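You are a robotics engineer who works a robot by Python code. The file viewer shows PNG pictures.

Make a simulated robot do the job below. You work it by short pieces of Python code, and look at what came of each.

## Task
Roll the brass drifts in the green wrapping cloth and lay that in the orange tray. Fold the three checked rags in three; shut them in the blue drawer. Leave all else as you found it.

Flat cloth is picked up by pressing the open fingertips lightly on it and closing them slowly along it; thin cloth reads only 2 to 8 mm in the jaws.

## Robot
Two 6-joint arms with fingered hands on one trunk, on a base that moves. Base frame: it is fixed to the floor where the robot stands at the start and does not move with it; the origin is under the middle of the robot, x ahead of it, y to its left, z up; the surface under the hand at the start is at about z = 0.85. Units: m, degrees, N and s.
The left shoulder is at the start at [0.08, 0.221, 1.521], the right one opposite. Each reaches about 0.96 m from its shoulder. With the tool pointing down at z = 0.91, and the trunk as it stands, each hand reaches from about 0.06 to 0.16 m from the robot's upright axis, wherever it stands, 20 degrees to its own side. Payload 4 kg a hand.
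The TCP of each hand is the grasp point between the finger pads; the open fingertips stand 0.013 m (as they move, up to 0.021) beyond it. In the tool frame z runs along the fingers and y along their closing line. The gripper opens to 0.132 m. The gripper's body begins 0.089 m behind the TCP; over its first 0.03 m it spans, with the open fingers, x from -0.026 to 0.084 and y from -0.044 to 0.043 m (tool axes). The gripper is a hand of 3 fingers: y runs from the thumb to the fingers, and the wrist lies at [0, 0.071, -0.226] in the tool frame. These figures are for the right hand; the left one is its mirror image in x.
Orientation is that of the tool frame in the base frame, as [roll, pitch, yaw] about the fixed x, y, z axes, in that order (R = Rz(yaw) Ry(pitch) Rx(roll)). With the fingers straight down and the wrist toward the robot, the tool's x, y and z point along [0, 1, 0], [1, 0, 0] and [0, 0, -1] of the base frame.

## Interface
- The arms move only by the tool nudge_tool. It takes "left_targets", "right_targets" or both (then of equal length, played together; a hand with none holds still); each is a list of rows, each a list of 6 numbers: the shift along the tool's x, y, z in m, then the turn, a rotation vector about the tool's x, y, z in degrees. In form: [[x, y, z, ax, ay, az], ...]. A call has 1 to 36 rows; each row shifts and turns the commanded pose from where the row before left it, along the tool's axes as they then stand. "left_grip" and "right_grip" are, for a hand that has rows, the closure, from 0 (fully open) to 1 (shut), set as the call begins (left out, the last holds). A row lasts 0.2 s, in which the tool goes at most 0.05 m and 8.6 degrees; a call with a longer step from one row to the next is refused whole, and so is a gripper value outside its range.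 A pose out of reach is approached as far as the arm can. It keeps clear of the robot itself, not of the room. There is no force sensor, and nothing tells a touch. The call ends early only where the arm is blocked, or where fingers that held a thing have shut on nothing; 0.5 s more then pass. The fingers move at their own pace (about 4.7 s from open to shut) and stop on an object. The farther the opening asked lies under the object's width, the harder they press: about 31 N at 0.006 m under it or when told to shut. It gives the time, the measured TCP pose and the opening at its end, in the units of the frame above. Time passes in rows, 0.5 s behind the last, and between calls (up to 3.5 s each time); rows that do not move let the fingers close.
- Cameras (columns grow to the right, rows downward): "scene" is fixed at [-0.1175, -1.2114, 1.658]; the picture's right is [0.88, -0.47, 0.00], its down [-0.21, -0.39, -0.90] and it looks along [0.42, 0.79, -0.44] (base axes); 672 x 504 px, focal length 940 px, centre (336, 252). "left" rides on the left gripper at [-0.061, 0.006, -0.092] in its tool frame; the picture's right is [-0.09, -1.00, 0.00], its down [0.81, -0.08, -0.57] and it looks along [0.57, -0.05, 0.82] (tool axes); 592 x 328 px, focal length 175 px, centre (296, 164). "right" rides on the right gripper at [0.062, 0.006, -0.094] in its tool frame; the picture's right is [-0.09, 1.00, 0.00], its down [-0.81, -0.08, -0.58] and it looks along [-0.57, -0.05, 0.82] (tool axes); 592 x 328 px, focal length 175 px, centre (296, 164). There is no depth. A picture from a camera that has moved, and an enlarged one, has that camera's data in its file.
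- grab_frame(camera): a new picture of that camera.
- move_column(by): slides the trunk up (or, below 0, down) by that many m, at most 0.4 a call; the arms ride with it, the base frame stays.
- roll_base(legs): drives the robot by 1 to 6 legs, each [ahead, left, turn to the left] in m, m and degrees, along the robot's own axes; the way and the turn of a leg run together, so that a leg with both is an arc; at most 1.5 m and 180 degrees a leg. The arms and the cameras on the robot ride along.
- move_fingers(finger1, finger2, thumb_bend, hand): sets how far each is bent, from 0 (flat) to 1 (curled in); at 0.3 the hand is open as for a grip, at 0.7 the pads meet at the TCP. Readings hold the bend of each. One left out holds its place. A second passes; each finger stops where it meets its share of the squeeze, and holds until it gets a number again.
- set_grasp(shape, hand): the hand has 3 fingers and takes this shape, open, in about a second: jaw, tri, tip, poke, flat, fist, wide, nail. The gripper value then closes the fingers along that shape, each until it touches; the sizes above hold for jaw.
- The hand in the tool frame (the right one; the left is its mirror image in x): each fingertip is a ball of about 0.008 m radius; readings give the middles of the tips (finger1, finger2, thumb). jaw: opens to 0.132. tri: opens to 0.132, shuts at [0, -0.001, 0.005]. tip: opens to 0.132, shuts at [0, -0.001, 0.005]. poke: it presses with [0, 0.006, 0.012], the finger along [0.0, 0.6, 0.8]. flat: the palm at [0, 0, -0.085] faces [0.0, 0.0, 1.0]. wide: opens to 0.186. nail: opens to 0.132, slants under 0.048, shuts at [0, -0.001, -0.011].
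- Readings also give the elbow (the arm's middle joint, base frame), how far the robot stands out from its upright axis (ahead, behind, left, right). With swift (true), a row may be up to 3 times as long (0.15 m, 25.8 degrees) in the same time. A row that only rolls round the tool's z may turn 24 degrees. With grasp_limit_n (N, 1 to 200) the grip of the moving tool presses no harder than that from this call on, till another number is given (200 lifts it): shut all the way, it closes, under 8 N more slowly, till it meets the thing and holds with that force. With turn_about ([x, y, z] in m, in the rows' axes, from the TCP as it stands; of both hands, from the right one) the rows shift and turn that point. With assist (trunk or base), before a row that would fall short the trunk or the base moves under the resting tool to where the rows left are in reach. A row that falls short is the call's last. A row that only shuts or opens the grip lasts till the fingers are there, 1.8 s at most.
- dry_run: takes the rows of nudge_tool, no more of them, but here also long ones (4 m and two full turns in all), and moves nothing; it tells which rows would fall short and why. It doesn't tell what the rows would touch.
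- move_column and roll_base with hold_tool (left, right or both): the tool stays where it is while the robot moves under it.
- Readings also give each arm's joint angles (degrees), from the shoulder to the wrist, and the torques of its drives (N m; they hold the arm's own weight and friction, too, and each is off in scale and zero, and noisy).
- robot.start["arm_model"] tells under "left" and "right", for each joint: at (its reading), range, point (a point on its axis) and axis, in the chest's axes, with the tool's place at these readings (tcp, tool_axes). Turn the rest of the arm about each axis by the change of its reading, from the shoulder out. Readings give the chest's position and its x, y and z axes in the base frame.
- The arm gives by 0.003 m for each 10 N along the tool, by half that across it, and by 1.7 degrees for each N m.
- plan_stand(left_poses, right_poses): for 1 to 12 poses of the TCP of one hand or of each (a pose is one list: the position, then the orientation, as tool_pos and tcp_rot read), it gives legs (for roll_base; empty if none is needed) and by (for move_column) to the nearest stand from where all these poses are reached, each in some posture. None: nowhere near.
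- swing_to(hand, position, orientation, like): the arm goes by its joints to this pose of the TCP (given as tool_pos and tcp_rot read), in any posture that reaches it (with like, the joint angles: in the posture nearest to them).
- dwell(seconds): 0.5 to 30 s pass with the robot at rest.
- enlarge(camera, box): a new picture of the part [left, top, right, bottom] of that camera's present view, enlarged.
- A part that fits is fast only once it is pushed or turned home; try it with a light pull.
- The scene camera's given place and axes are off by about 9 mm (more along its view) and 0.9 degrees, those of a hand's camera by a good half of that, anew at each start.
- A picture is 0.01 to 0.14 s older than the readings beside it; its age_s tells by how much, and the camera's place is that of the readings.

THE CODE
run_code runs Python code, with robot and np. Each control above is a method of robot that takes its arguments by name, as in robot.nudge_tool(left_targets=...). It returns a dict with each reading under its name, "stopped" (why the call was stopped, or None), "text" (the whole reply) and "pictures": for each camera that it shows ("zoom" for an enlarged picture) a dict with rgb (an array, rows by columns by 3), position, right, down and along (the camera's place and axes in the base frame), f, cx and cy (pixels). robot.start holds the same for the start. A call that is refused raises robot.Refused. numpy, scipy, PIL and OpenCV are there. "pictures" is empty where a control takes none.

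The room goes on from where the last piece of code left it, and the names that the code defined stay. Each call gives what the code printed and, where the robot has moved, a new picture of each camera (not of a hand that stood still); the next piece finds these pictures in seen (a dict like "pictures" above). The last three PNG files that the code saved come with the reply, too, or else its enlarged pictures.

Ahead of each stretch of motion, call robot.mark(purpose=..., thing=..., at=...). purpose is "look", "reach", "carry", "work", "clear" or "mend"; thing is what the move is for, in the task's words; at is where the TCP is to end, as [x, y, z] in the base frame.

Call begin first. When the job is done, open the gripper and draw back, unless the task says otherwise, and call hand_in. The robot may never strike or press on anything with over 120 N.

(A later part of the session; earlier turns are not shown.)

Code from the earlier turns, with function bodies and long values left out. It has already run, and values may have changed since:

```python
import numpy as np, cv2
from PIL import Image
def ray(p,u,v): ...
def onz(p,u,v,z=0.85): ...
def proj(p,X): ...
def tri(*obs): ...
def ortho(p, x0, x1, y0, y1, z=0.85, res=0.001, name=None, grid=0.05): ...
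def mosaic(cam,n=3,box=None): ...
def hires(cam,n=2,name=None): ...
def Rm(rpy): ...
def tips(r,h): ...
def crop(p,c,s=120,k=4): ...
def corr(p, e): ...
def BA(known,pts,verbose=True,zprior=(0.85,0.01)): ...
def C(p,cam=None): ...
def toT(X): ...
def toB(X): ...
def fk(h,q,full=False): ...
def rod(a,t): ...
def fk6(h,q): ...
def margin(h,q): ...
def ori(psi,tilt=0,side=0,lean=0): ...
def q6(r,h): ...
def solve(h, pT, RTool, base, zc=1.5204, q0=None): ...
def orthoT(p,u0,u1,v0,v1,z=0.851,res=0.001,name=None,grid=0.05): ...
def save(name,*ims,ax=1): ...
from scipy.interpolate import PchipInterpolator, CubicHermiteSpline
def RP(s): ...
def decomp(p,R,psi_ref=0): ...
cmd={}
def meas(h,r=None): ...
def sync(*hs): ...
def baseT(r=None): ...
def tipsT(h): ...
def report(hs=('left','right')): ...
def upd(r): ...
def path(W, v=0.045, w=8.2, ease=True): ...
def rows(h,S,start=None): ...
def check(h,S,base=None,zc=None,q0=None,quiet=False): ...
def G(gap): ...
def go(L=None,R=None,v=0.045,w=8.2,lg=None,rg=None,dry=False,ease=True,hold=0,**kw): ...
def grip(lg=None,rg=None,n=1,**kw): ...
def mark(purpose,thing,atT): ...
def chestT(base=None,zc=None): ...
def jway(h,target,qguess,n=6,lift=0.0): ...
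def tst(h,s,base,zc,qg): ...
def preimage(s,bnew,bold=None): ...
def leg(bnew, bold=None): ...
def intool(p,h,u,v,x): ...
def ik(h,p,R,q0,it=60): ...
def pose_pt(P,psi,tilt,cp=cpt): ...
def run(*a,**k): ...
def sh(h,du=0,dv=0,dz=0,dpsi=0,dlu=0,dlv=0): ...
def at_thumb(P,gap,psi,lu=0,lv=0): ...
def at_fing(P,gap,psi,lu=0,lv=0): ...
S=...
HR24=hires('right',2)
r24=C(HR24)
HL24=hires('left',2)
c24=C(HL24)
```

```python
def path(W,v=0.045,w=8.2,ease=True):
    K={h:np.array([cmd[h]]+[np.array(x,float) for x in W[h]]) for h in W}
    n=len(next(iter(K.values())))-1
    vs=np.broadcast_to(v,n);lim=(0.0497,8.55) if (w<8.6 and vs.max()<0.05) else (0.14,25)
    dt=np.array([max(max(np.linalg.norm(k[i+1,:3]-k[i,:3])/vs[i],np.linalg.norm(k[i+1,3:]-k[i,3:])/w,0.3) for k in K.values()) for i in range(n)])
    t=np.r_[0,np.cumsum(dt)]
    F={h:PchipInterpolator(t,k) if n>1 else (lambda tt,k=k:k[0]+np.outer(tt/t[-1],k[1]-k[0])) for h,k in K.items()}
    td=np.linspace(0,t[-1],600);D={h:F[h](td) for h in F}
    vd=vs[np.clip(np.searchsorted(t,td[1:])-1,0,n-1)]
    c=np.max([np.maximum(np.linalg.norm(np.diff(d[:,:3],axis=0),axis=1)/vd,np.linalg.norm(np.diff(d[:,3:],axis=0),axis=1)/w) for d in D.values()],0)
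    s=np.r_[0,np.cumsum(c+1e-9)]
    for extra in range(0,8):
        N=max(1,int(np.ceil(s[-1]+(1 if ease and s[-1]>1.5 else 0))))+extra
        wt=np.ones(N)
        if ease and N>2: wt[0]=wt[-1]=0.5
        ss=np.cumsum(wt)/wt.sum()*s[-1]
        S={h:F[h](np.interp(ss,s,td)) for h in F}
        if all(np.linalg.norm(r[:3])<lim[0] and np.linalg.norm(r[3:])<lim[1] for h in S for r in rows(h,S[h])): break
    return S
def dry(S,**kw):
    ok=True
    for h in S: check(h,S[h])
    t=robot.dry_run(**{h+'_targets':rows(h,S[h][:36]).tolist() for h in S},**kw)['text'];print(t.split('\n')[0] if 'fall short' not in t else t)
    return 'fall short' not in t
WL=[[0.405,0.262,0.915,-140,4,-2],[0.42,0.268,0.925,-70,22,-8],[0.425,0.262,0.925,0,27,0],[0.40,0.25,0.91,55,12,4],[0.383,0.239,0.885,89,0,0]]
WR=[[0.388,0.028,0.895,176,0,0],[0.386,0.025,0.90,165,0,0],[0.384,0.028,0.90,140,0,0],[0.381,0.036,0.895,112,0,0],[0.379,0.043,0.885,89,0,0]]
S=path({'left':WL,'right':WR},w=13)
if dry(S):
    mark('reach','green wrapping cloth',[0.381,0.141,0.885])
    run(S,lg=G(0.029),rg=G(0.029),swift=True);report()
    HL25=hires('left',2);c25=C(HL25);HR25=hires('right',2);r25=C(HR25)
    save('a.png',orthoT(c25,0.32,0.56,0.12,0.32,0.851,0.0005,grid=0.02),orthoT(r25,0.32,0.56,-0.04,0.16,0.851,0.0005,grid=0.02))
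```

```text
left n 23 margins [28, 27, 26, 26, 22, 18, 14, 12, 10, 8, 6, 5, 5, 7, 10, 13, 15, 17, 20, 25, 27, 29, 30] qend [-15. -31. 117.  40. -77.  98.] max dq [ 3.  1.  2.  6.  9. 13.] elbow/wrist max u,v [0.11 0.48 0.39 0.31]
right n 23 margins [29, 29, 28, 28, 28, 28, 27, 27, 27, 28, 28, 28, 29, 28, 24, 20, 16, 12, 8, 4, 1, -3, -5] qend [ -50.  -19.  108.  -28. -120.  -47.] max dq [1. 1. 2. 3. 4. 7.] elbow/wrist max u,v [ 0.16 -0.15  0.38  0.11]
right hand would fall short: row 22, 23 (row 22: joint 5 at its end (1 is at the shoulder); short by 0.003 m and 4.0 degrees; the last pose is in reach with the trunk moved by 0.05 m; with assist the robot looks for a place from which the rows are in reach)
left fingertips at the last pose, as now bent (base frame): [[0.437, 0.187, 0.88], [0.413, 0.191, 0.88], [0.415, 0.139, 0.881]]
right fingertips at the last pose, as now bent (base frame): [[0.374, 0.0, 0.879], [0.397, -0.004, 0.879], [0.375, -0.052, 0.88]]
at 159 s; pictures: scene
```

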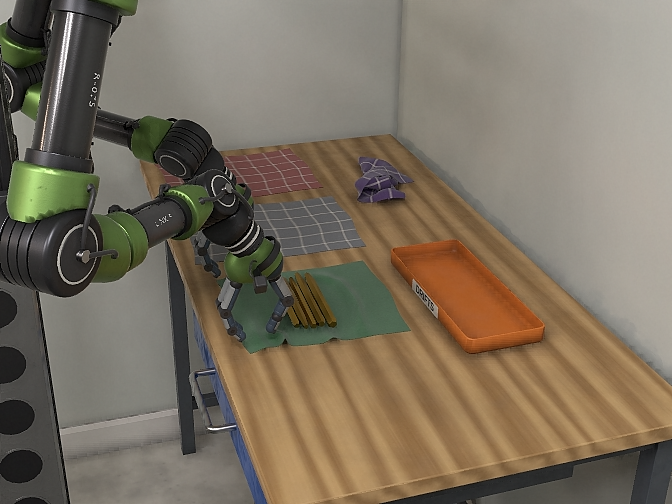

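```python
for s in ([0.379,0.043,0.862,92,0,0],[0.379,0.043,0.885,92,0,0],[0.42,0.058,0.91,92,0,0],[0.47,0.058,0.91,92,0,0],[0.53,0.058,0.885,92,0,0],[0.645,0.04,0.862,92,0,0]):
    print(s,tst('right',s,baseT(),1.58,[-50,-19,100,-28,-110,-47]))
mark('reach','green wrapping cloth',[0.381,0.141,0.885])
upd(robot.move_column(by=0.06));sync();report()
WL=[[0.405,0.262,0.945,-140,4,-2],[0.42,0.268,0.94,-70,18,-6],[0.42,0.262,0.93,0,22,0],[0.40,0.25,0.91,55,10,3],[0.383,0.239,0.885,89,0,0]]
WR=[[0.388,0.028,0.94,176,0,0],[0.386,0.025,0.93,165,0,0],[0.384,0.028,0.915,140,0,0],[0.381,0.036,0.90,112,0,0],[0.379,0.043,0.885,92,0,0]]
S=path({'left':WL,'right':WR},w=13)
if dry(S):
    run(S,lg=G(0.029),rg=G(0.029),swift=True);report()
    HL25=hires('left',2);c25=C(HL25);HR25=hires('right',2);r25=C(HR25)
    save('a.png',orthoT(c25,0.32,0.56,0.12,0.32,0.851,0.0005,grid=0.02),orthoT(r25,0.32,0.56,-0.04,0.16,0.851,0.0005,grid=0.02))
```

```text
[0.379, 0.043, 0.862, 92, 0, 0] (9, [-51, -16, 92, -26, -106, -42])
[0.379, 0.043, 0.885, 92, 0, 0] (5, [-51, -17, 97, -27, -110, -44])
[0.42, 0.058, 0.91, 92, 0, 0] (3, [-46, -12, 97, -30, -112, -51])
[0.47, 0.058, 0.91, 92, 0, 0] (6, [-40, -7, 92, -32, -109, -57])
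[0.53, 0.058, 0.885, 92, 0, 0] (13, [-34, 2, 79, -34, -102, -59])
[0.645, 0.04, 0.862, 92, 0, 0] (27, [-25, 20, 50, -36, -88, -61])
t 160.2 stopped: None base [ 0.1306  0.1338 -0.4   ] chest z 1.5805
left meas [   0.3963    0.2496    0.946  -181.1      -0.9998    0.0192] err mm [0. 0. 0.] gap 0.0342 tipz [0.9412 0.9423 0.9416] q [-42.5, -33.7, 0.0, 117.5, -29.9, -56.3, -128.0] tq [1.32, -2.96, 0.39, 8.22, -0.15, 0.33, -0.09]
right meas [  0.389    0.0329   0.9444 179.      -0.7999   0.014 ] err mm [0. 0. 0.] gap 0.0334 tipz [0.9397 0.9399 0.9402] q [-47.1, -33.6, 0.0, 117.1, -33.1, -59.6, -120.8] tq [0.63, -2.34, 0.21, 7.92, -0.44, 0.09, -0.13]
left n 23 margins [29, 30, 30, 31, 26, 21, 17, 14, 12, 10, 8, 7, 7, 9, 12, 15, 18, 21, 25, 30, 36, 37, 37] qend [-15. -29. 105.  41. -70.  92.] max dq [ 3.  1.  2.  6.  8. 14.] elbow/wrist max u,v [0.11 0.48 0.4  0.31]
right n 23 margins [30, 30, 31, 31, 31, 31, 32, 32, 33, 33, 34, 35, 36, 33, 30, 26, 23, 19, 15, 12, 9, 7, 5] qend [ -51.  -17.   97.  -27. -110.  -44.] max dq [1. 1. 2. 3. 4. 6.] elbow/wrist max u,v [ 0.17 -0.14  0.38  0.11]
every row is in reach
t 165.3 stopped: None base [ 0.1306  0.1338 -0.4   ] chest z 1.5805
left meas [ 0.383   0.2391  0.8846 89.1003 -0.3015 -0.0953] err mm [ 0.   0.1 -0.4] gap 0.0294 tipz [0.8798 0.8797 0.8806] q [-15.7, -28.0, 0.0, 103.7, 41.6, -69.9, 91.9] tq [1.23, -1.54, 0.04, 7.15, 0.7, 0.2, -0.06]
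right meas [ 0.3794  0.0425  0.8855 92.     -0.0035  0.0999] err mm [ 0.4 -0.5  0.5] gap 0.029 tipz [0.8808 0.8814 0.8815] q [-50.0, -17.1, 0.0, 96.6, -27.0, -109.3, -44.0] tq [0.89, 4.4, -0.25, 6.0, -0.41, -0.46, 0.02]
at 165 s; pictures: scene, right, left, a.png
```

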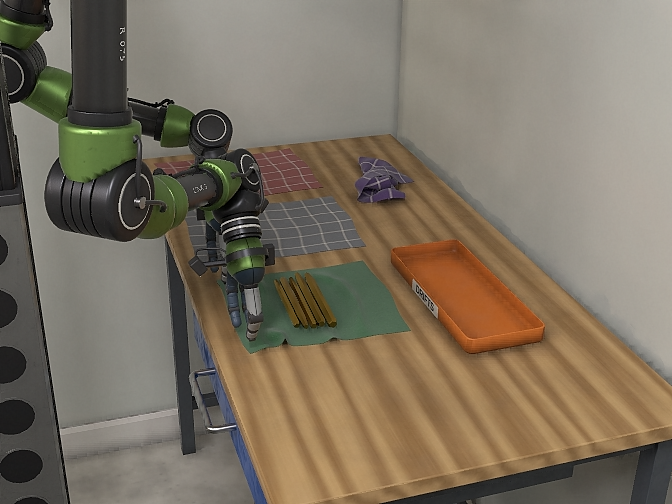

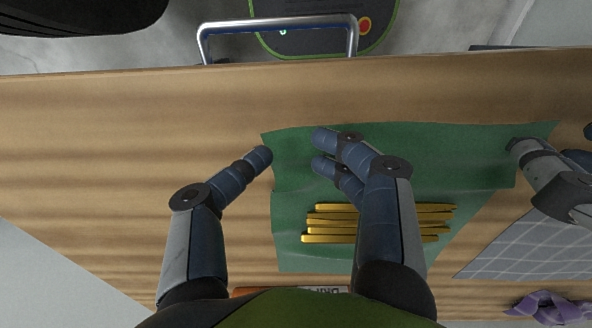

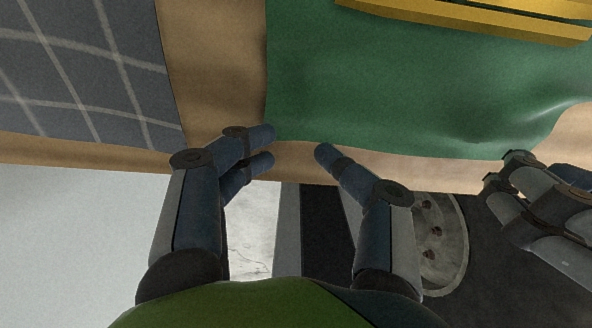

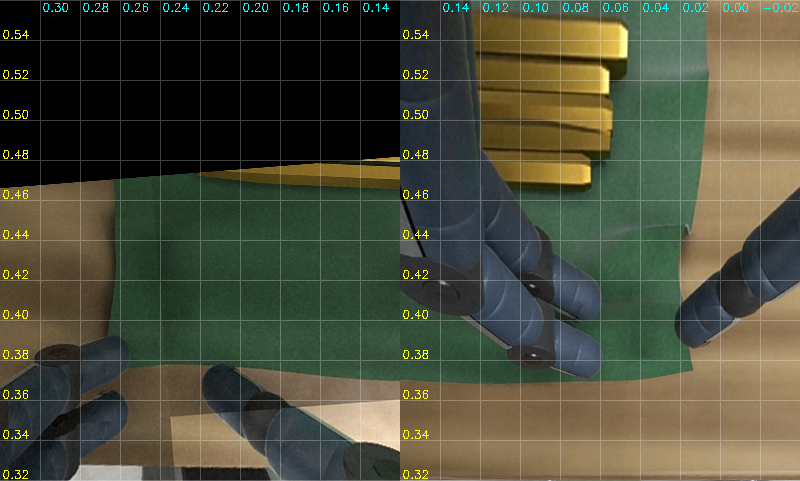

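```python
go(L=[[0.384,0.237,0.862,89,0,0]],R=[[0.382,0.046,0.862,92,0,0]],v=0.009)
ks=(0.5,1.5,2.5,3.5,4.5,5.5,6,6)
S={'left':np.array([sh('left',dv=-0.0022*k) for k in ks]),'right':np.array([sh('right',dv=0.0022*k) for k in ks])}
run(S,lg=1.0,rg=1.0,grasp_limit_n=25);report()
z1=robot.enlarge(camera='scene',box=[180,250,340,370]);Image.fromarray(z1['pictures']['zoom']['rgb']).save('a.png')
mark('work','green wrapping cloth',[0.52,0.141,0.884])
go(L=[sh('left',du=0.003,dz=0.014),sh('left',du=0.03,dz=0.042,dv=0.002)],R=[sh('right',du=0.003,dz=0.014),sh('right',du=0.03,dz=0.042,dv=-0.002)],v=0.012);report()
z1=robot.enlarge(camera='scene',box=[180,250,340,370]);Image.fromarray(z1['pictures']['zoom']['rgb']).save('b.png')
```

```text
t 168.9 stopped: None base [ 0.1306  0.1339 -0.4   ] chest z 1.5804
left meas [ 0.3839  0.2222  0.8644 88.9    -0.0038 -0.2   ] err mm [-0.1 -1.6  2.4] gap 0.0 tipz [0.8594 0.8601 0.8616] q [-20.4, -26.0, 0.0, 98.8, 42.5, -64.7, 93.1] tq [1.18, -1.67, 0.16, 4.39, 0.14, 0.11, -0.02]
right meas [ 0.3822  0.0603  0.8647 92.0003  0.1929  0.2069] err mm [0.2 1.1 2.7] gap 0.0 tipz [0.8598 0.8598 0.8613] q [-52.0, -13.9, 0.0, 90.4, -25.6, -107.2, -40.7] tq [0.42, 1.15, 0.22, 2.75, -0.13, -0.41, 0.12]
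t 170.6 stopped: None base [ 0.1306  0.1338 -0.4   ] chest z 1.5805
left meas [ 0.4138  0.2253  0.9045 88.9003 -0.2038 -0.1961] err mm [-0.2 -0.5  0.5] gap 0.0 tipz [0.8994 0.9012 0.9018] q [-17.0, -24.1, 0.0, 104.8, 40.6, -72.9, 96.1] tq [0.99, 0.29, 0.08, 6.79, -0.2, 0.07, 0.02]
right meas [ 0.4125  0.0575  0.9048 92.1    -0.0073  0.1999] err mm [0.5 0.3 0.8] gap 0.0 tipz [0.8999 0.8998 0.9014] q [-46.8, -13.0, 0.0, 96.7, -29.1, -111.3, -49.0] tq [1.97, 4.54, -0.47, 5.48, -1.1, -0.89, 0.0]
at 171 s; pictures: scene, right, left, a.png, b.png
```

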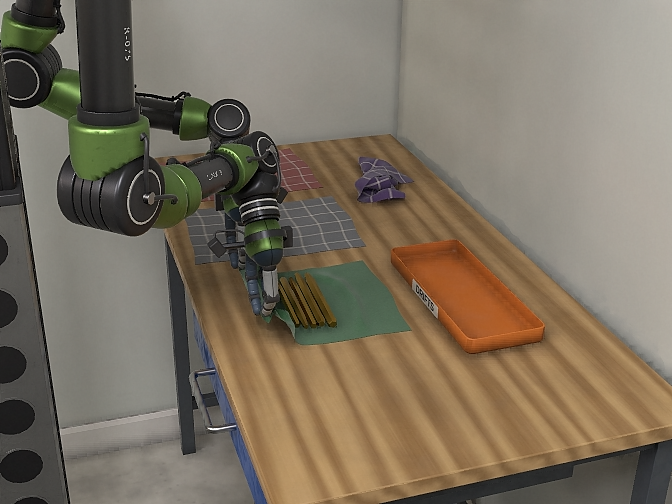

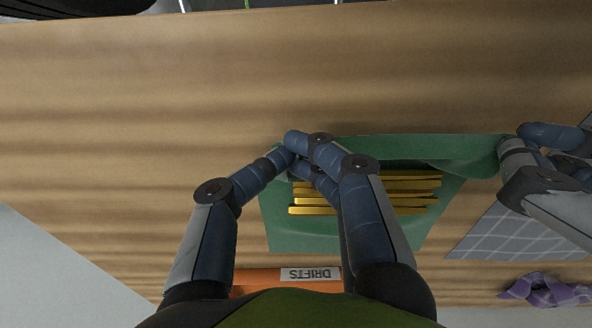

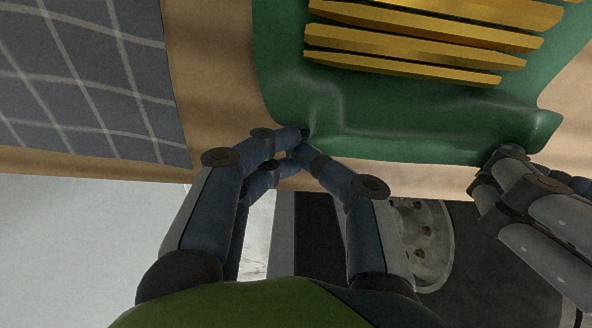

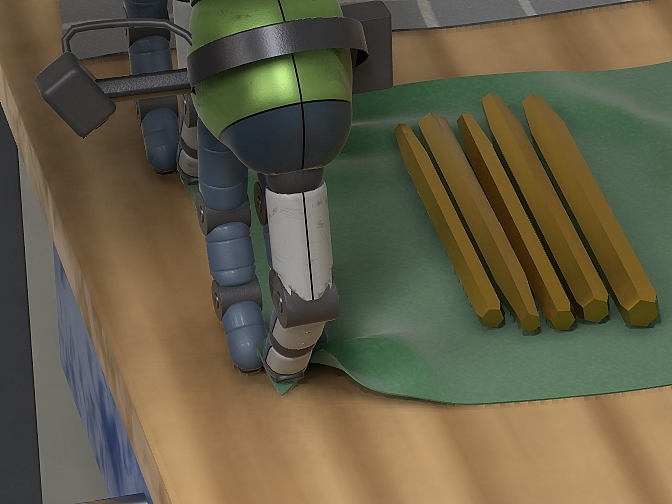

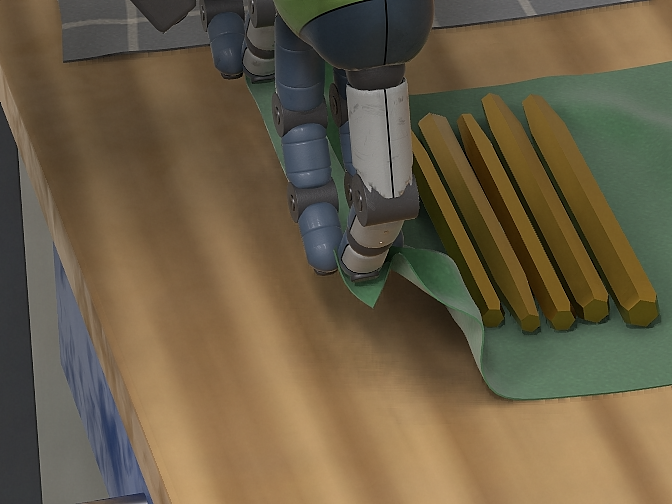

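```python
WL=[[0.445,0.2245,0.924,89,0,0],[0.475,0.2245,0.930,89,-6,0],[0.505,0.2245,0.922,89,-10,0]]
WR=[[0.443,0.059,0.924,98,2,0],[0.473,0.059,0.930,98,0,0],[0.502,0.059,0.922,98,-3,0]]
go(L=WL,R=WR,v=0.012);report()
z1=robot.enlarge(camera='scene',box=[220,240,380,360]);z2=robot.enlarge(camera='right',box=[240,60,592,255]);z3=robot.enlarge(camera='left',box=[240,60,592,255])
```

```text
t 173.2 stopped: None base [ 0.1306  0.1338 -0.4   ] chest z 1.5805
left meas [ 0.5045  0.2247  0.9222 89.1343 -9.8049 -0.248 ] err mm [-0.5  0.2  0.2] gap 0.0 tipz [0.9152 0.9209 0.9196] q [-10.7, -6.1, 0.0, 92.6, 41.4, -88.3, 101.3] tq [0.96, 7.6, 0.28, 7.76, 0.14, 0.1, -0.02]
right meas [ 0.5026  0.059   0.9222 98.0843 -3.0545  0.1716] err mm [ 0.6 -0.   0.2] gap 0.0 tipz [0.9188 0.9166 0.9188] q [-35.9, -2.8, 0.0, 89.8, -34.6, -107.0, -67.5] tq [2.0, 9.31, -0.52, 6.75, -1.15, -0.56, -0.01]
at 173 s; pictures: scene, right, left, 455_zoom.png, 456_zoom.png, 457_zoom.png
```

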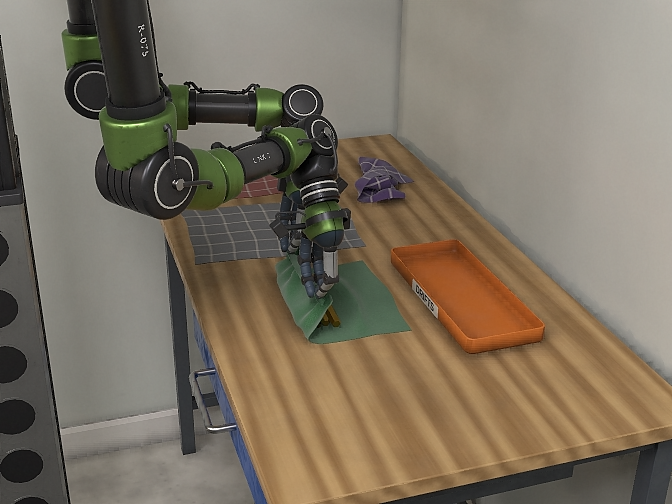

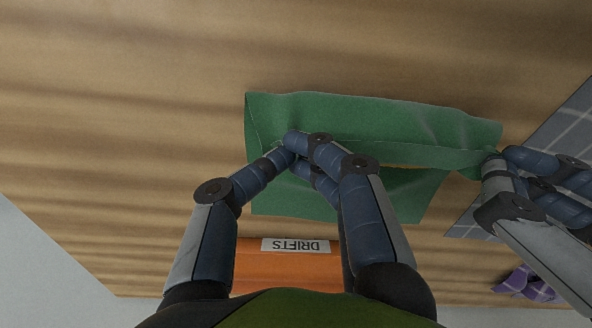

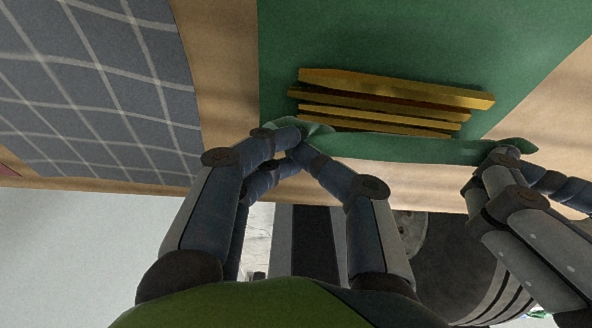

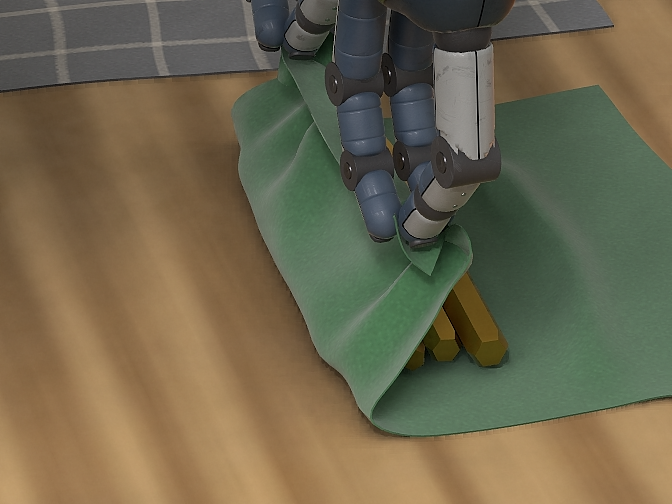

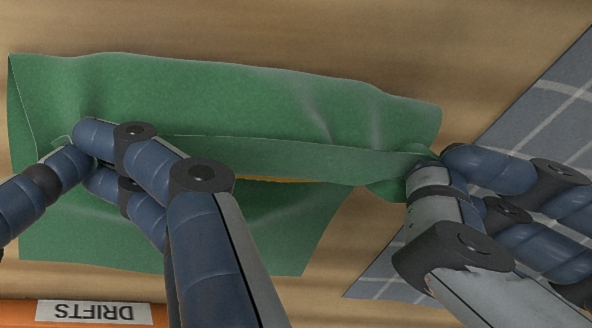

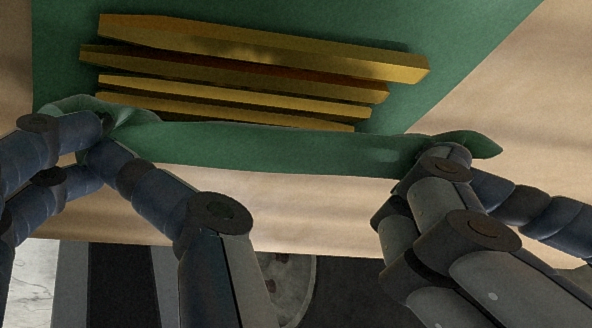

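```python
go(L=[[0.522,0.216,0.912,89,-28,0]],R=[[0.519,0.068,0.912,100,-10,0]],v=0.006,w=5);report()
z1=robot.enlarge(camera='scene',box=[220,240,380,360]);z2=robot.enlarge(camera='right',box=[240,60,592,255]);z3=robot.enlarge(camera='left',box=[240,60,592,255])
```

```text
t 174.7 stopped: None base [ 0.1306  0.1338 -0.4   ] chest z 1.5805
left meas [  0.5214   0.2165   0.9118  89.0496 -28.0058  -0.0869] err mm [-0.6  0.5 -0.2] gap 0.0 tipz [0.9013 0.9141 0.9095] q [-9.8, 8.4, 0.0, 70.3, 44.6, -96.8, 107.3] tq [0.82, 11.44, 0.18, 7.39, 0.69, -0.07, 0.05]
right meas [  0.5197   0.0676   0.9127 100.1498 -10.2399  -0.1241] err mm [ 0.7 -0.4  0.7] gap 0.0 tipz [0.9108 0.9057 0.9092] q [-33.4, 3.8, 0.0, 80.6, -32.6, -107.0, -73.6] tq [0.28, 13.22, -1.38, 6.66, -0.45, -0.25, 0.13]
at 175 s; pictures: scene, right, left, 460_zoom.png, 461_zoom.png, 462_zoom.png
```

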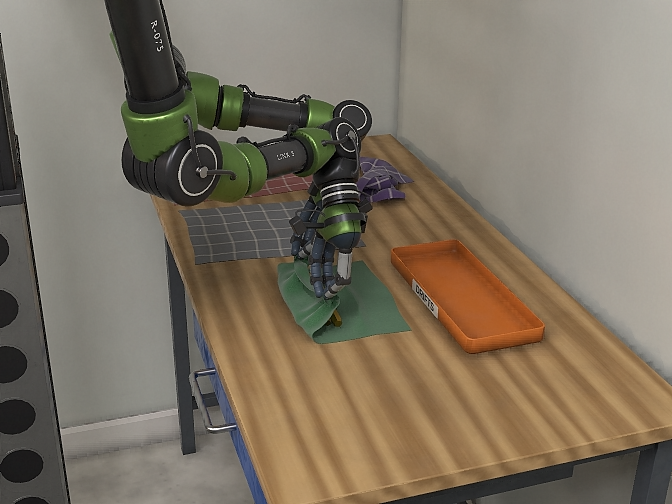

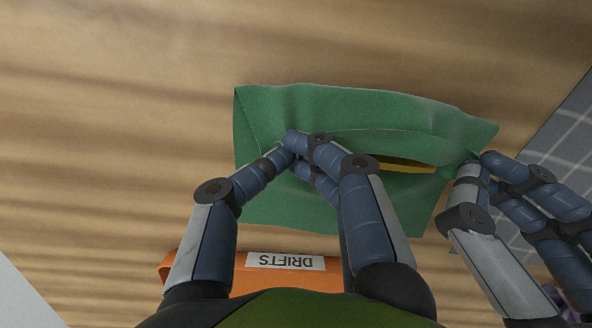

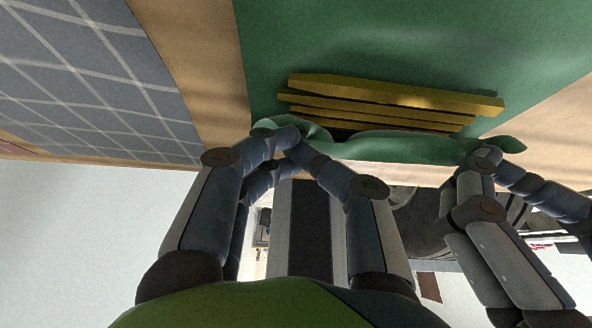

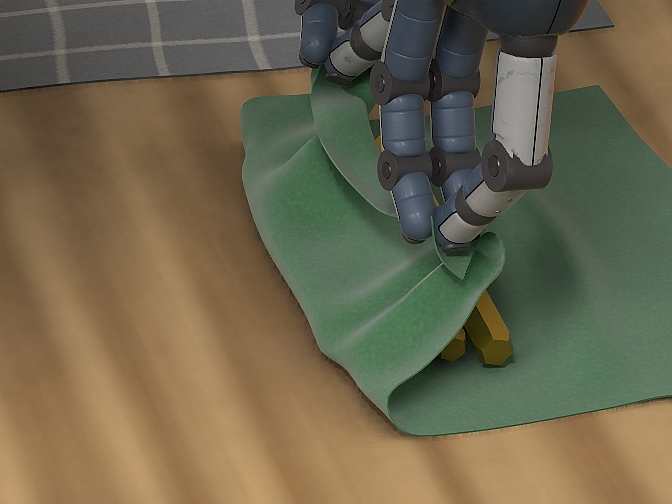

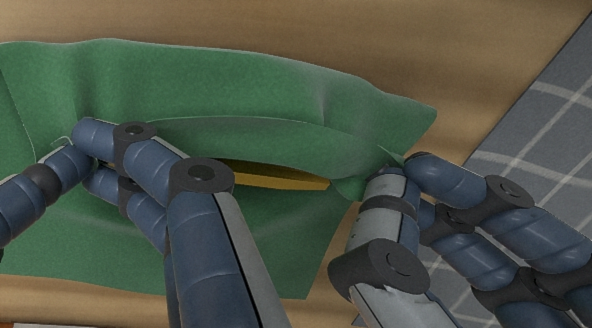

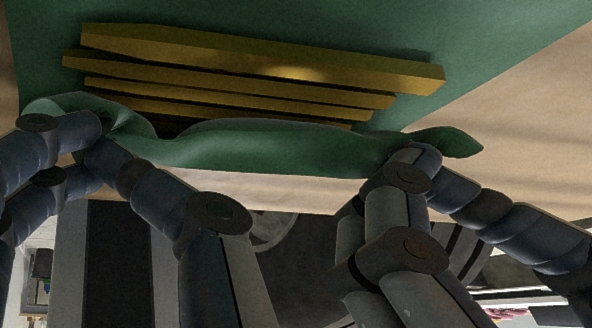

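```python
go(L=[[0.510,0.226,0.924,48,-4,0]],R=[[0.507,0.057,0.924,138,-8,0]],v=0.006,w=7);report()
z1=robot.enlarge(camera='scene',box=[220,240,380,360]);z2=robot.enlarge(camera='right',box=[200,60,552,255]);z3=robot.enlarge(camera='left',box=[200,30,552,225])
```

```text
t 177.0 stopped: None base [ 0.1306  0.1338 -0.3   ] chest z 1.5805
left meas [ 0.5104  0.2252  0.9243 47.9731 -4.0805 -0.4926] err mm [ 0.4 -0.8  0.3] gap 0.0 tipz [0.9197 0.9215 0.9218] q [-12.5, -1.3, 0.0, 87.8, 37.5, -108.8, 66.5] tq [2.52, 7.44, 0.51, 7.31, -0.34, -0.58, 0.18]
right meas [  0.5083   0.0578   0.9245 138.1073  -8.2144   0.1001] err mm [1.3 0.8 0.5] gap 0.0 tipz [0.9218 0.9181 0.9208] q [-34.3, -7.1, 0.0, 95.5, -34.1, -85.2, -103.6] tq [1.63, 5.57, 0.61, 6.96, -1.56, -0.5, -0.27]
at 177 s; pictures: scene, right, left, 465_zoom.png, 466_zoom.png, 467_zoom.png
```

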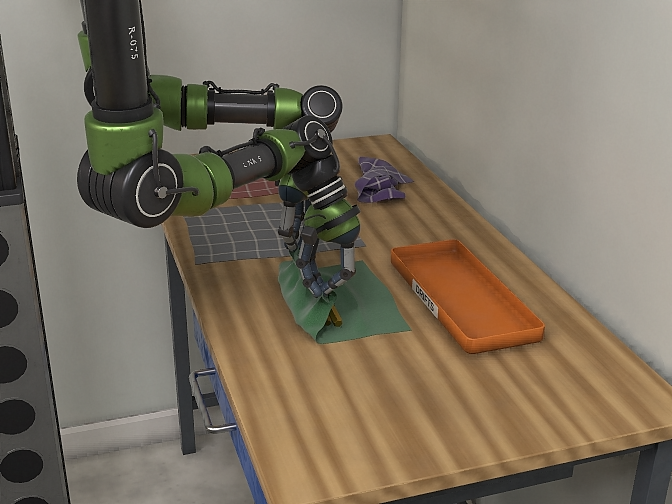

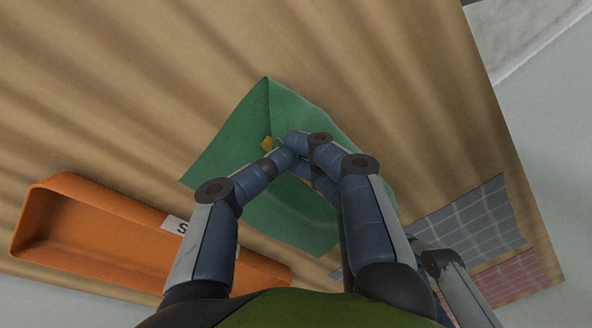

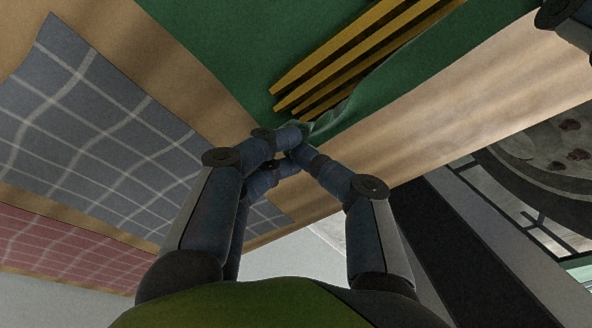

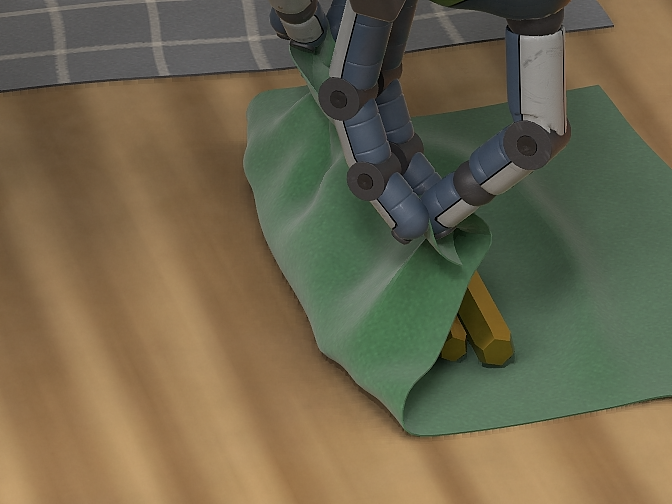

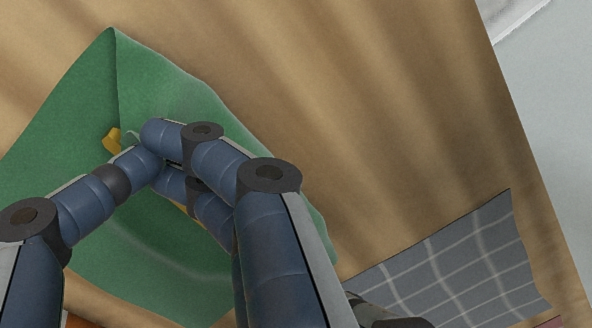

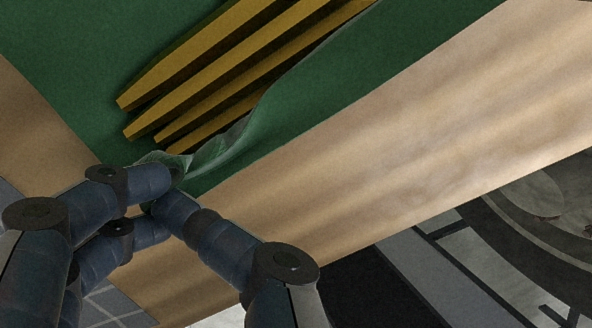

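```python
WL=[[0.532,0.226,0.908,50,-8,0],[0.547,0.226,0.884,54,-14,0]]
WR=[[0.529,0.057,0.908,136,-18,0],[0.543,0.057,0.884,132,-28,0]]
go(L=WL,R=WR,v=0.008,w=6);report()
z1=robot.enlarge(camera='scene',box=[240,240,400,360]);Image.fromarray(z1['pictures']['zoom']['rgb']).save('a.png')
z3=robot.enlarge(camera='left',box=[240,0,592,195]);Image.fromarray(z3['pictures']['zoom']['rgb']).save('b.png')
```

```text
t 179.2 stopped: None base [ 0.1306  0.1338 -0.4   ] chest z 1.5806
left meas [  0.5469   0.2257   0.8846  53.622  -13.8474  -0.3511] err mm [-0.1 -0.3  0.6] gap 0.0 tipz [0.8776 0.8835 0.8828] q [-10.1, 11.8, 0.0, 62.9, 39.1, -105.4, 67.6] tq [1.2, 12.02, 0.21, 6.07, -0.32, -0.29, 0.16]
right meas [  0.544    0.0581   0.885  132.1391 -27.9941   0.0994] err mm [1.  1.1 1. ] gap 0.0 tipz [0.8863 0.8767 0.8804] q [-26.1, 11.6, 0.0, 65.4, -25.9, -89.3, -110.0] tq [2.79, 13.59, -0.21, 4.46, -1.43, -0.49, -0.12]
at 179 s; pictures: scene, right, left, a.png, b.png
```

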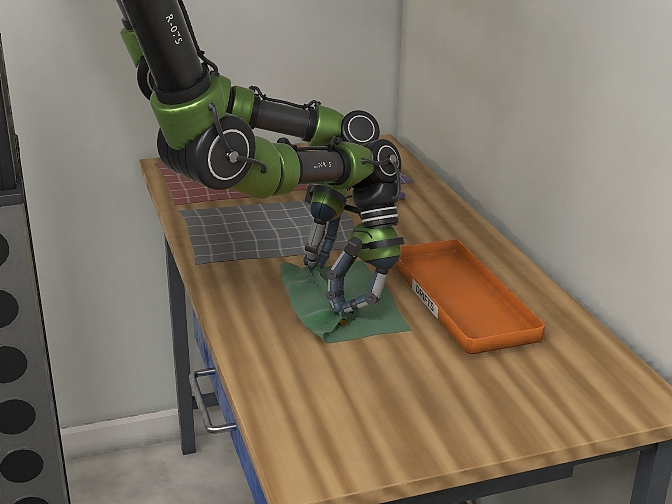

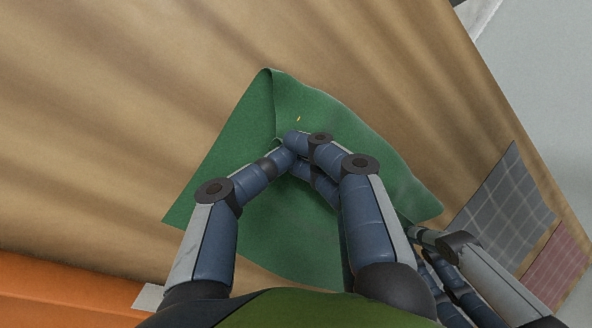

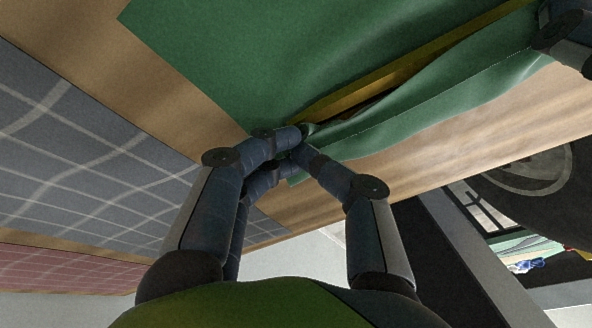

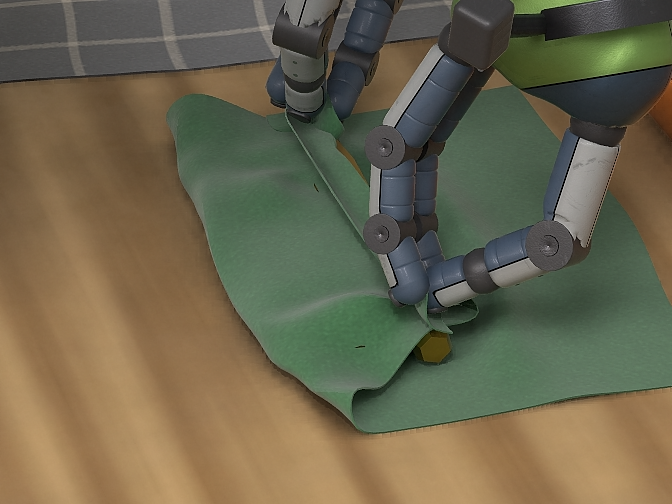

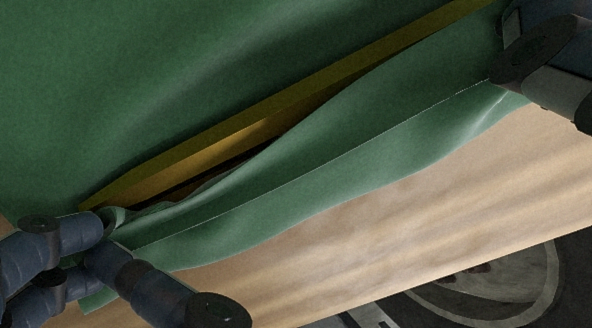

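```python
mark('clear','green wrapping cloth',[0.575,0.141,0.90])
go(L=[sh('left',du=0.008,dv=0.010,dz=0.0),sh('left',du=0.022,dv=0.018,dz=0.004),sh('left',du=0.035,dv=0.020,dz=0.022,dlu=6,dpsi=10)],
   R=[sh('right',du=0.008,dv=-0.010,dz=0.001),sh('right',du=0.022,dv=-0.018,dz=0.006,dlu=6),sh('right',du=0.035,dv=-0.020,dz=0.026,dlu=16)],v=[0.0045,0.006,0.012],lg=G(0.024),rg=G(0.024));report()
z1=robot.enlarge(camera='scene',box=[240,240,400,360]);Image.fromarray(z1['pictures']['zoom']['rgb']).save('a.png')
HL26=hires('left',2);c26=C(HL26);HR26=hires('right',2);r26=C(HR26)
save('b.png',orthoT(c26,0.42,0.68,-0.02,0.30,0.866,0.0005,grid=0.02),orthoT(r26,0.42,0.68,-0.02,0.30,0.866,0.0005,grid=0.02))
```

```text
t 181.8 stopped: None base [ 0.1306  0.1338 -0.4   ] chest z 1.5805
left meas [ 0.5822  0.2466  0.9058 64.1266 -8.0452 -0.078 ] err mm [ 0.2  0.6 -0.2] gap 0.025 tipz [0.8982 0.9009 0.9032] q [-6.5, 9.8, 0.0, 71.0, 39.1, -101.5, 73.8] tq [0.94, 11.94, 0.32, 7.06, 0.71, -0.25, -0.06]
right meas [  0.5787   0.0363   0.9098 131.9694 -12.0188  -0.1392] err mm [ 0.7 -0.7 -0.2] gap 0.0241 tipz [0.9094 0.9063 0.9029] q [-25.2, 4.3, 0.0, 80.5, -33.3, -84.0, -106.4] tq [0.75, 15.09, 0.48, 5.81, -0.51, -0.09, 0.11]
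at 182 s; pictures: scene, right, left, a.png, b.png
```

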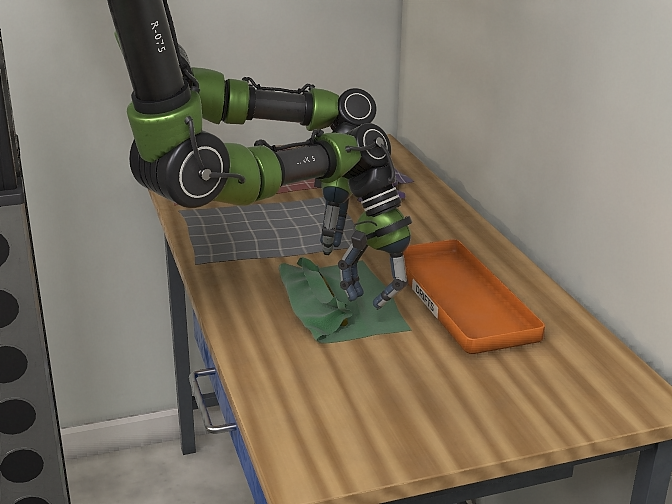

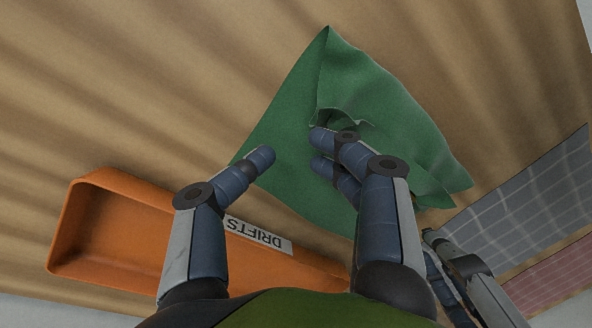

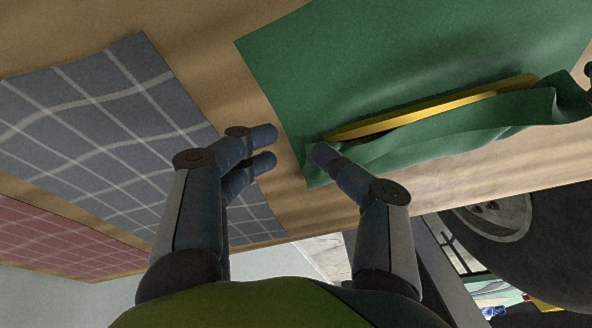

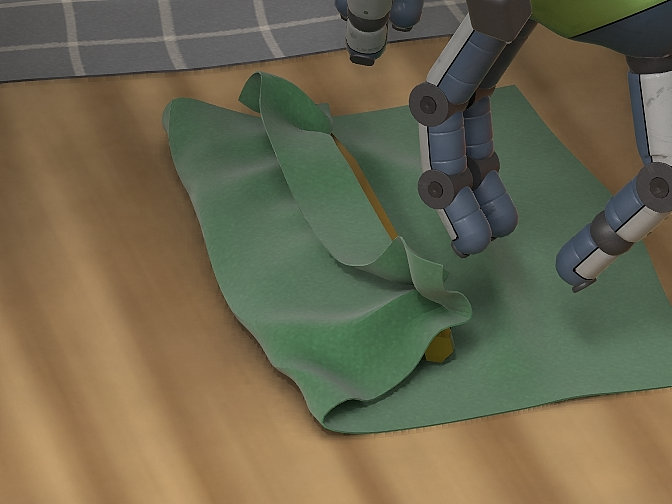

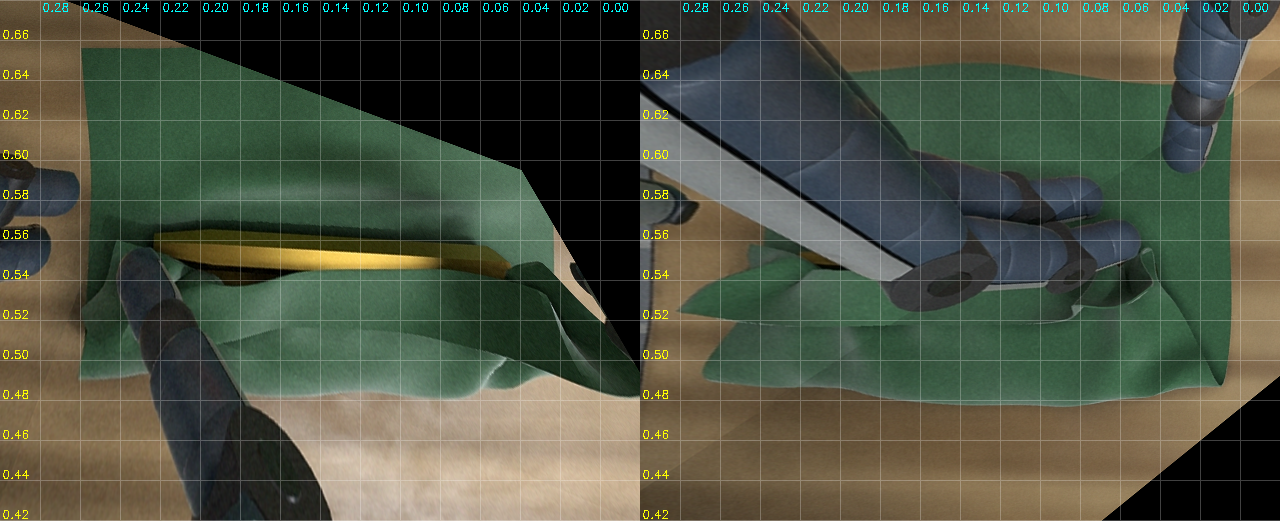

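```python
za=robot.enlarge(camera='scene',box=[270,245,382,329])['pictures']['zoom']
zb=robot.enlarge(camera='right',box=[280,60,490,220])['pictures']['zoom']
zc=robot.enlarge(camera='left',box=[280,50,592,222])['pictures']['zoom']
for z_ in (za,zb,zc): print(z_['rgb'].shape,z_['f'])
```

```text
(504, 672, 3) 5642.9
(328, 592, 3) 357.9
(328, 592, 3) 331.3
at 182 s; pictures: 484_zoom.png, 485_zoom.png, 486_zoom.png
```

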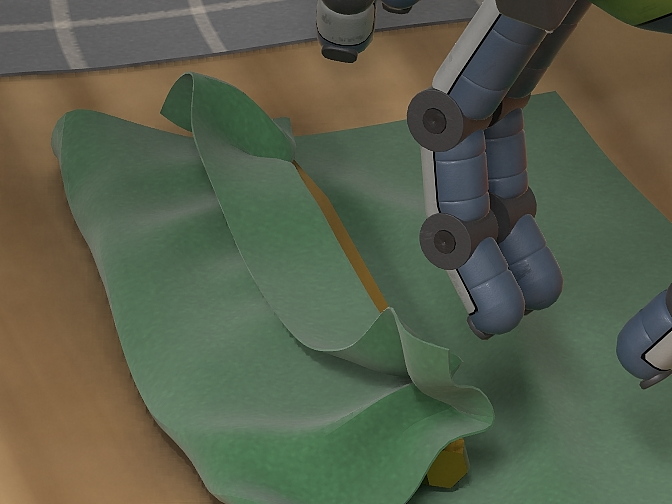

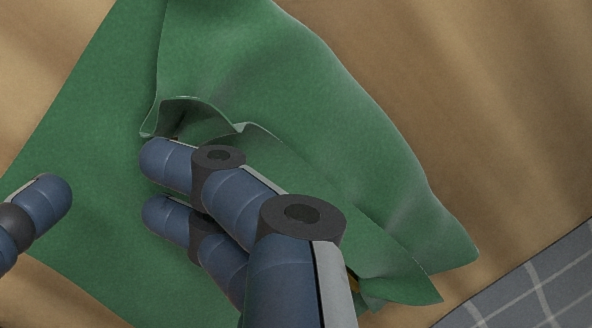

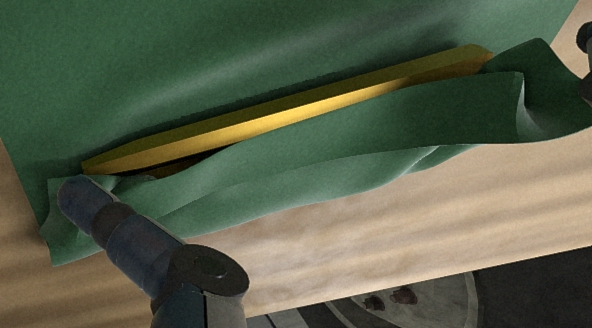

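```python
A_,B_,C_=C(za,'scene'),C(zb,'right'),C(zc,'left')
def T3(*o): 
    X,e=tri(*o);return toT(X).round(4),e
print('R peak',T3((A_,391,309),(B_,236,127)),T3((A_,391,309),(C_,522,72)),T3((A_,391,309),(C_,516,141)))
print('R corner',T3((A_,456,349),(B_,162,101)),T3((A_,456,349),(C_,541,39)))
print('R fold',T3((A_,493,420),(B_,141,133)))
print('L peak',T3((A_,190,72),(B_,444,301)))
print('L low',T3((A_,288,118),(C_,50,178)))
print('bight L',T3((A_,68,110),(B_,478,260)))
print('B head',toT(onz(A_,448,466,0.859)))
```

```text
R peak (array([0.5316, 0.0611, 0.9026]), [0.0008, 0.0008]) (array([0.5461, 0.0673, 0.8932]), [0.0113, 0.0113]) (array([0.5326, 0.0626, 0.9015]), [0.0004, 0.0004])
R corner (array([0.5408, 0.0327, 0.9038]), [0.0007, 0.0007]) (array([0.5572, 0.0575, 0.8858]), [0.0067, 0.0067])
R fold (array([0.5555, 0.0427, 0.8733]), [0.0008, 0.0008])
L peak (array([0.5274, 0.2387, 0.8895]), [0.0005, 0.0005])
L low (array([0.56  , 0.2409, 0.8667]), [0.0008, 0.0008])
bight L (array([0.4951, 0.2609, 0.8708]), [0.0008, 0.0008])
B head [0.5443 0.0453 0.859 ]
at 182 s; pictures: none, as the robot has not moved
```

```python
WL=[[0.565,0.242,0.922,50,4,0],[0.525,0.234,0.918,22,22,0],[0.520,0.232,0.902,12,29,0],[0.528,0.231,0.889,10,30,0]]
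WR=[[0.568,0.040,0.926,145,-8,0],[0.540,0.049,0.928,165,-2,0],[0.535,0.051,0.914,172,0,0],[0.535,0.051,0.900,172,0,0]]
S=path({'left':WL,'right':WR},v=[0.02,0.02,0.012,0.008])
if dry(S):
    mark('mend','green wrapping cloth',[0.532,0.141,0.895])
    run(S);report();print(tipsT('left'),tipsT('right'))
    z1=robot.enlarge(camera='scene',box=[250,235,400,347]);z2=robot.enlarge(camera='right',box=[200,90,400,230]);z3=robot.enlarge(camera='left',box=[200,70,400,210])
```

```text
left n 11 margins [12, 11, 11, 12, 13, 15, 18, 22, 25, 27, 27] qend [-23. -14.  96.  10. -88.  31.] max dq [3. 4. 7. 5. 5. 6.] elbow/wrist max u,v [0.3  0.38 0.63 0.31]
right n 11 margins [33, 36, 39, 43, 46, 47, 43, 41, 40, 41, 41] qend [ -30.  -12.   95.  -29.  -54. -131.] max dq [1. 3. 5. 1. 5. 4.] elbow/wrist max u,v [ 0.27 -0.06  0.57  0.08]
every row is in reach
t 185.1 stopped: None base [ 0.1306  0.1338 -0.4   ] chest z 1.5805
left meas [ 0.5282  0.2316  0.8887 10.3914 29.8314 -0.1613] err mm [ 0.2  0.6 -0.3] gap 0.025 tipz [0.895  0.8931 0.875 ] q [-23.4, -12.8, 0.0, 94.5, 10.0, -87.8, 30.8] tq [0.82, 3.71, 0.16, 7.4, 0.22, 0.11, -0.01]
right meas [  0.5356   0.051    0.9002 171.7     -0.0144  -0.099 ] err mm [ 0.6 -0.   0.2] gap 0.0241 tipz [0.8951 0.8957 0.8961] q [-29.7, -12.5, 0.0, 95.4, -29.7, -53.4, -130.2] tq [0.4, 6.66, -0.17, 7.45, -0.22, 0.19, 0.01]
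[[0.5493 0.224  0.895 ]
 [0.5463 0.2467 0.8931]
 [0.5124 0.2281 0.875 ]] [[0.5141 0.0422 0.8951]
 [0.5175 0.0657 0.8957]
 [0.5565 0.0478 0.8961]]
at 185 s; pictures: scene, right, left, 489_zoom.png, 490_zoom.png, 491_zoom.png
```

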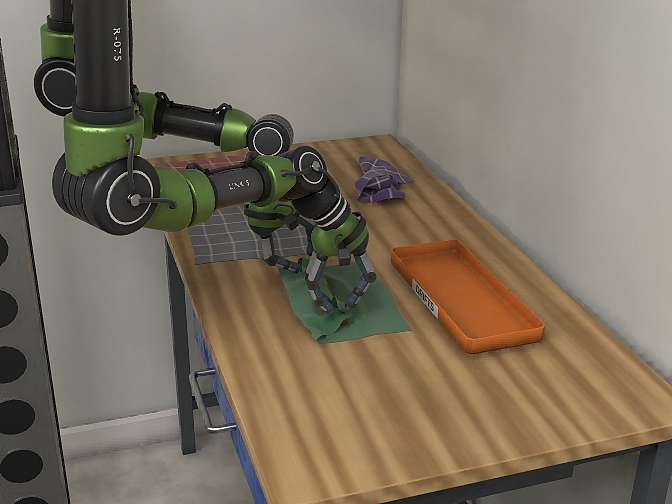

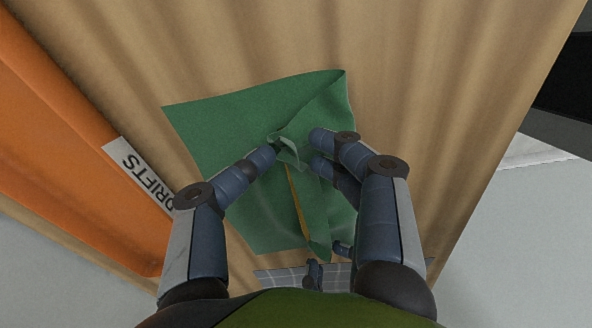

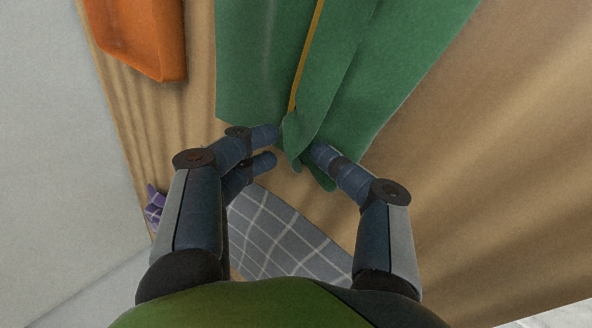

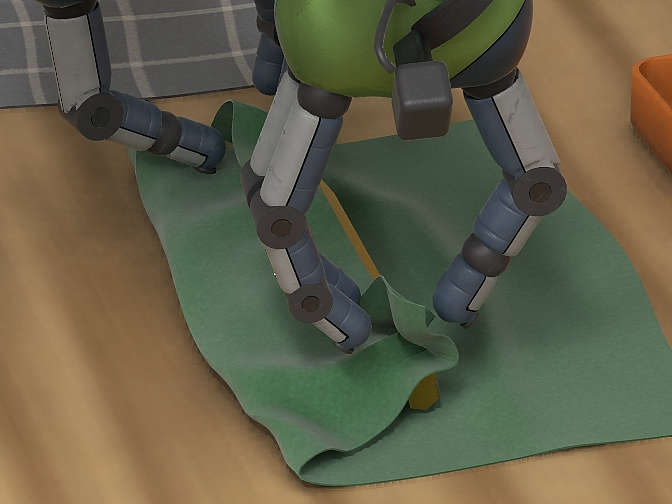

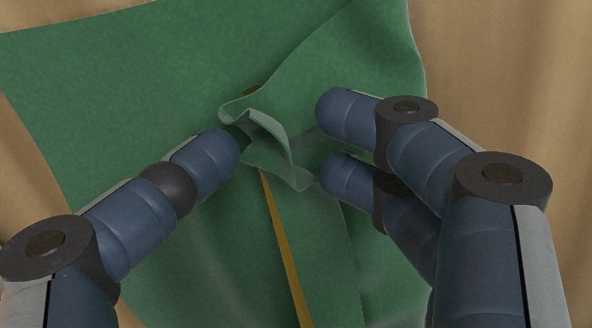

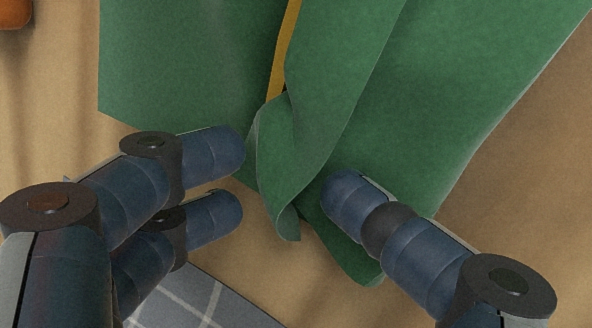

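```python
grip(lg=1.0,rg=1.0,grasp_limit_n=20)
mark('work','green wrapping cloth',[0.577,0.141,0.878])
go(L=[[0.538,0.236,0.900,8,22,0],[0.560,0.240,0.900,5,14,0]],R=[[0.542,0.046,0.901,176,-6,0],[0.557,0.042,0.897,178,-18,0]],v=0.007,w=6);report()
z1=robot.enlarge(camera='scene',box=[250,235,400,347]);z2=robot.enlarge(camera='right',box=[200,90,400,290]);z3=robot.enlarge(camera='left',box=[200,0,400,210])
```

```text
t 189.3 stopped: None base [ 0.1306  0.1338 -0.4   ] chest z 1.5805
left meas [ 0.56    0.2392  0.9003  5.2922 13.787  -0.3452] err mm [-0.  -0.8  0.3] gap 0.0 tipz [0.8956 0.8949 0.8947] q [-17.3, 0.4, 0.0, 84.3, 11.5, -108.4, 23.3] tq [2.99, 8.63, 0.22, 6.51, -0.92, -0.51, 0.32]
right meas [  0.5569   0.0426   0.8978 178.0359 -18.203    0.2172] err mm [-0.1  0.6  0.8] gap 0.0 tipz [0.8931 0.8943 0.8923] q [-20.1, -1.0, 0.0, 85.6, -9.4, -64.6, -155.3] tq [2.07, 11.08, -0.52, 6.85, -1.37, -0.2, -0.19]
at 189 s; pictures: scene, right, left, 495_zoom.png, 496_zoom.png, 497_zoom.png
```

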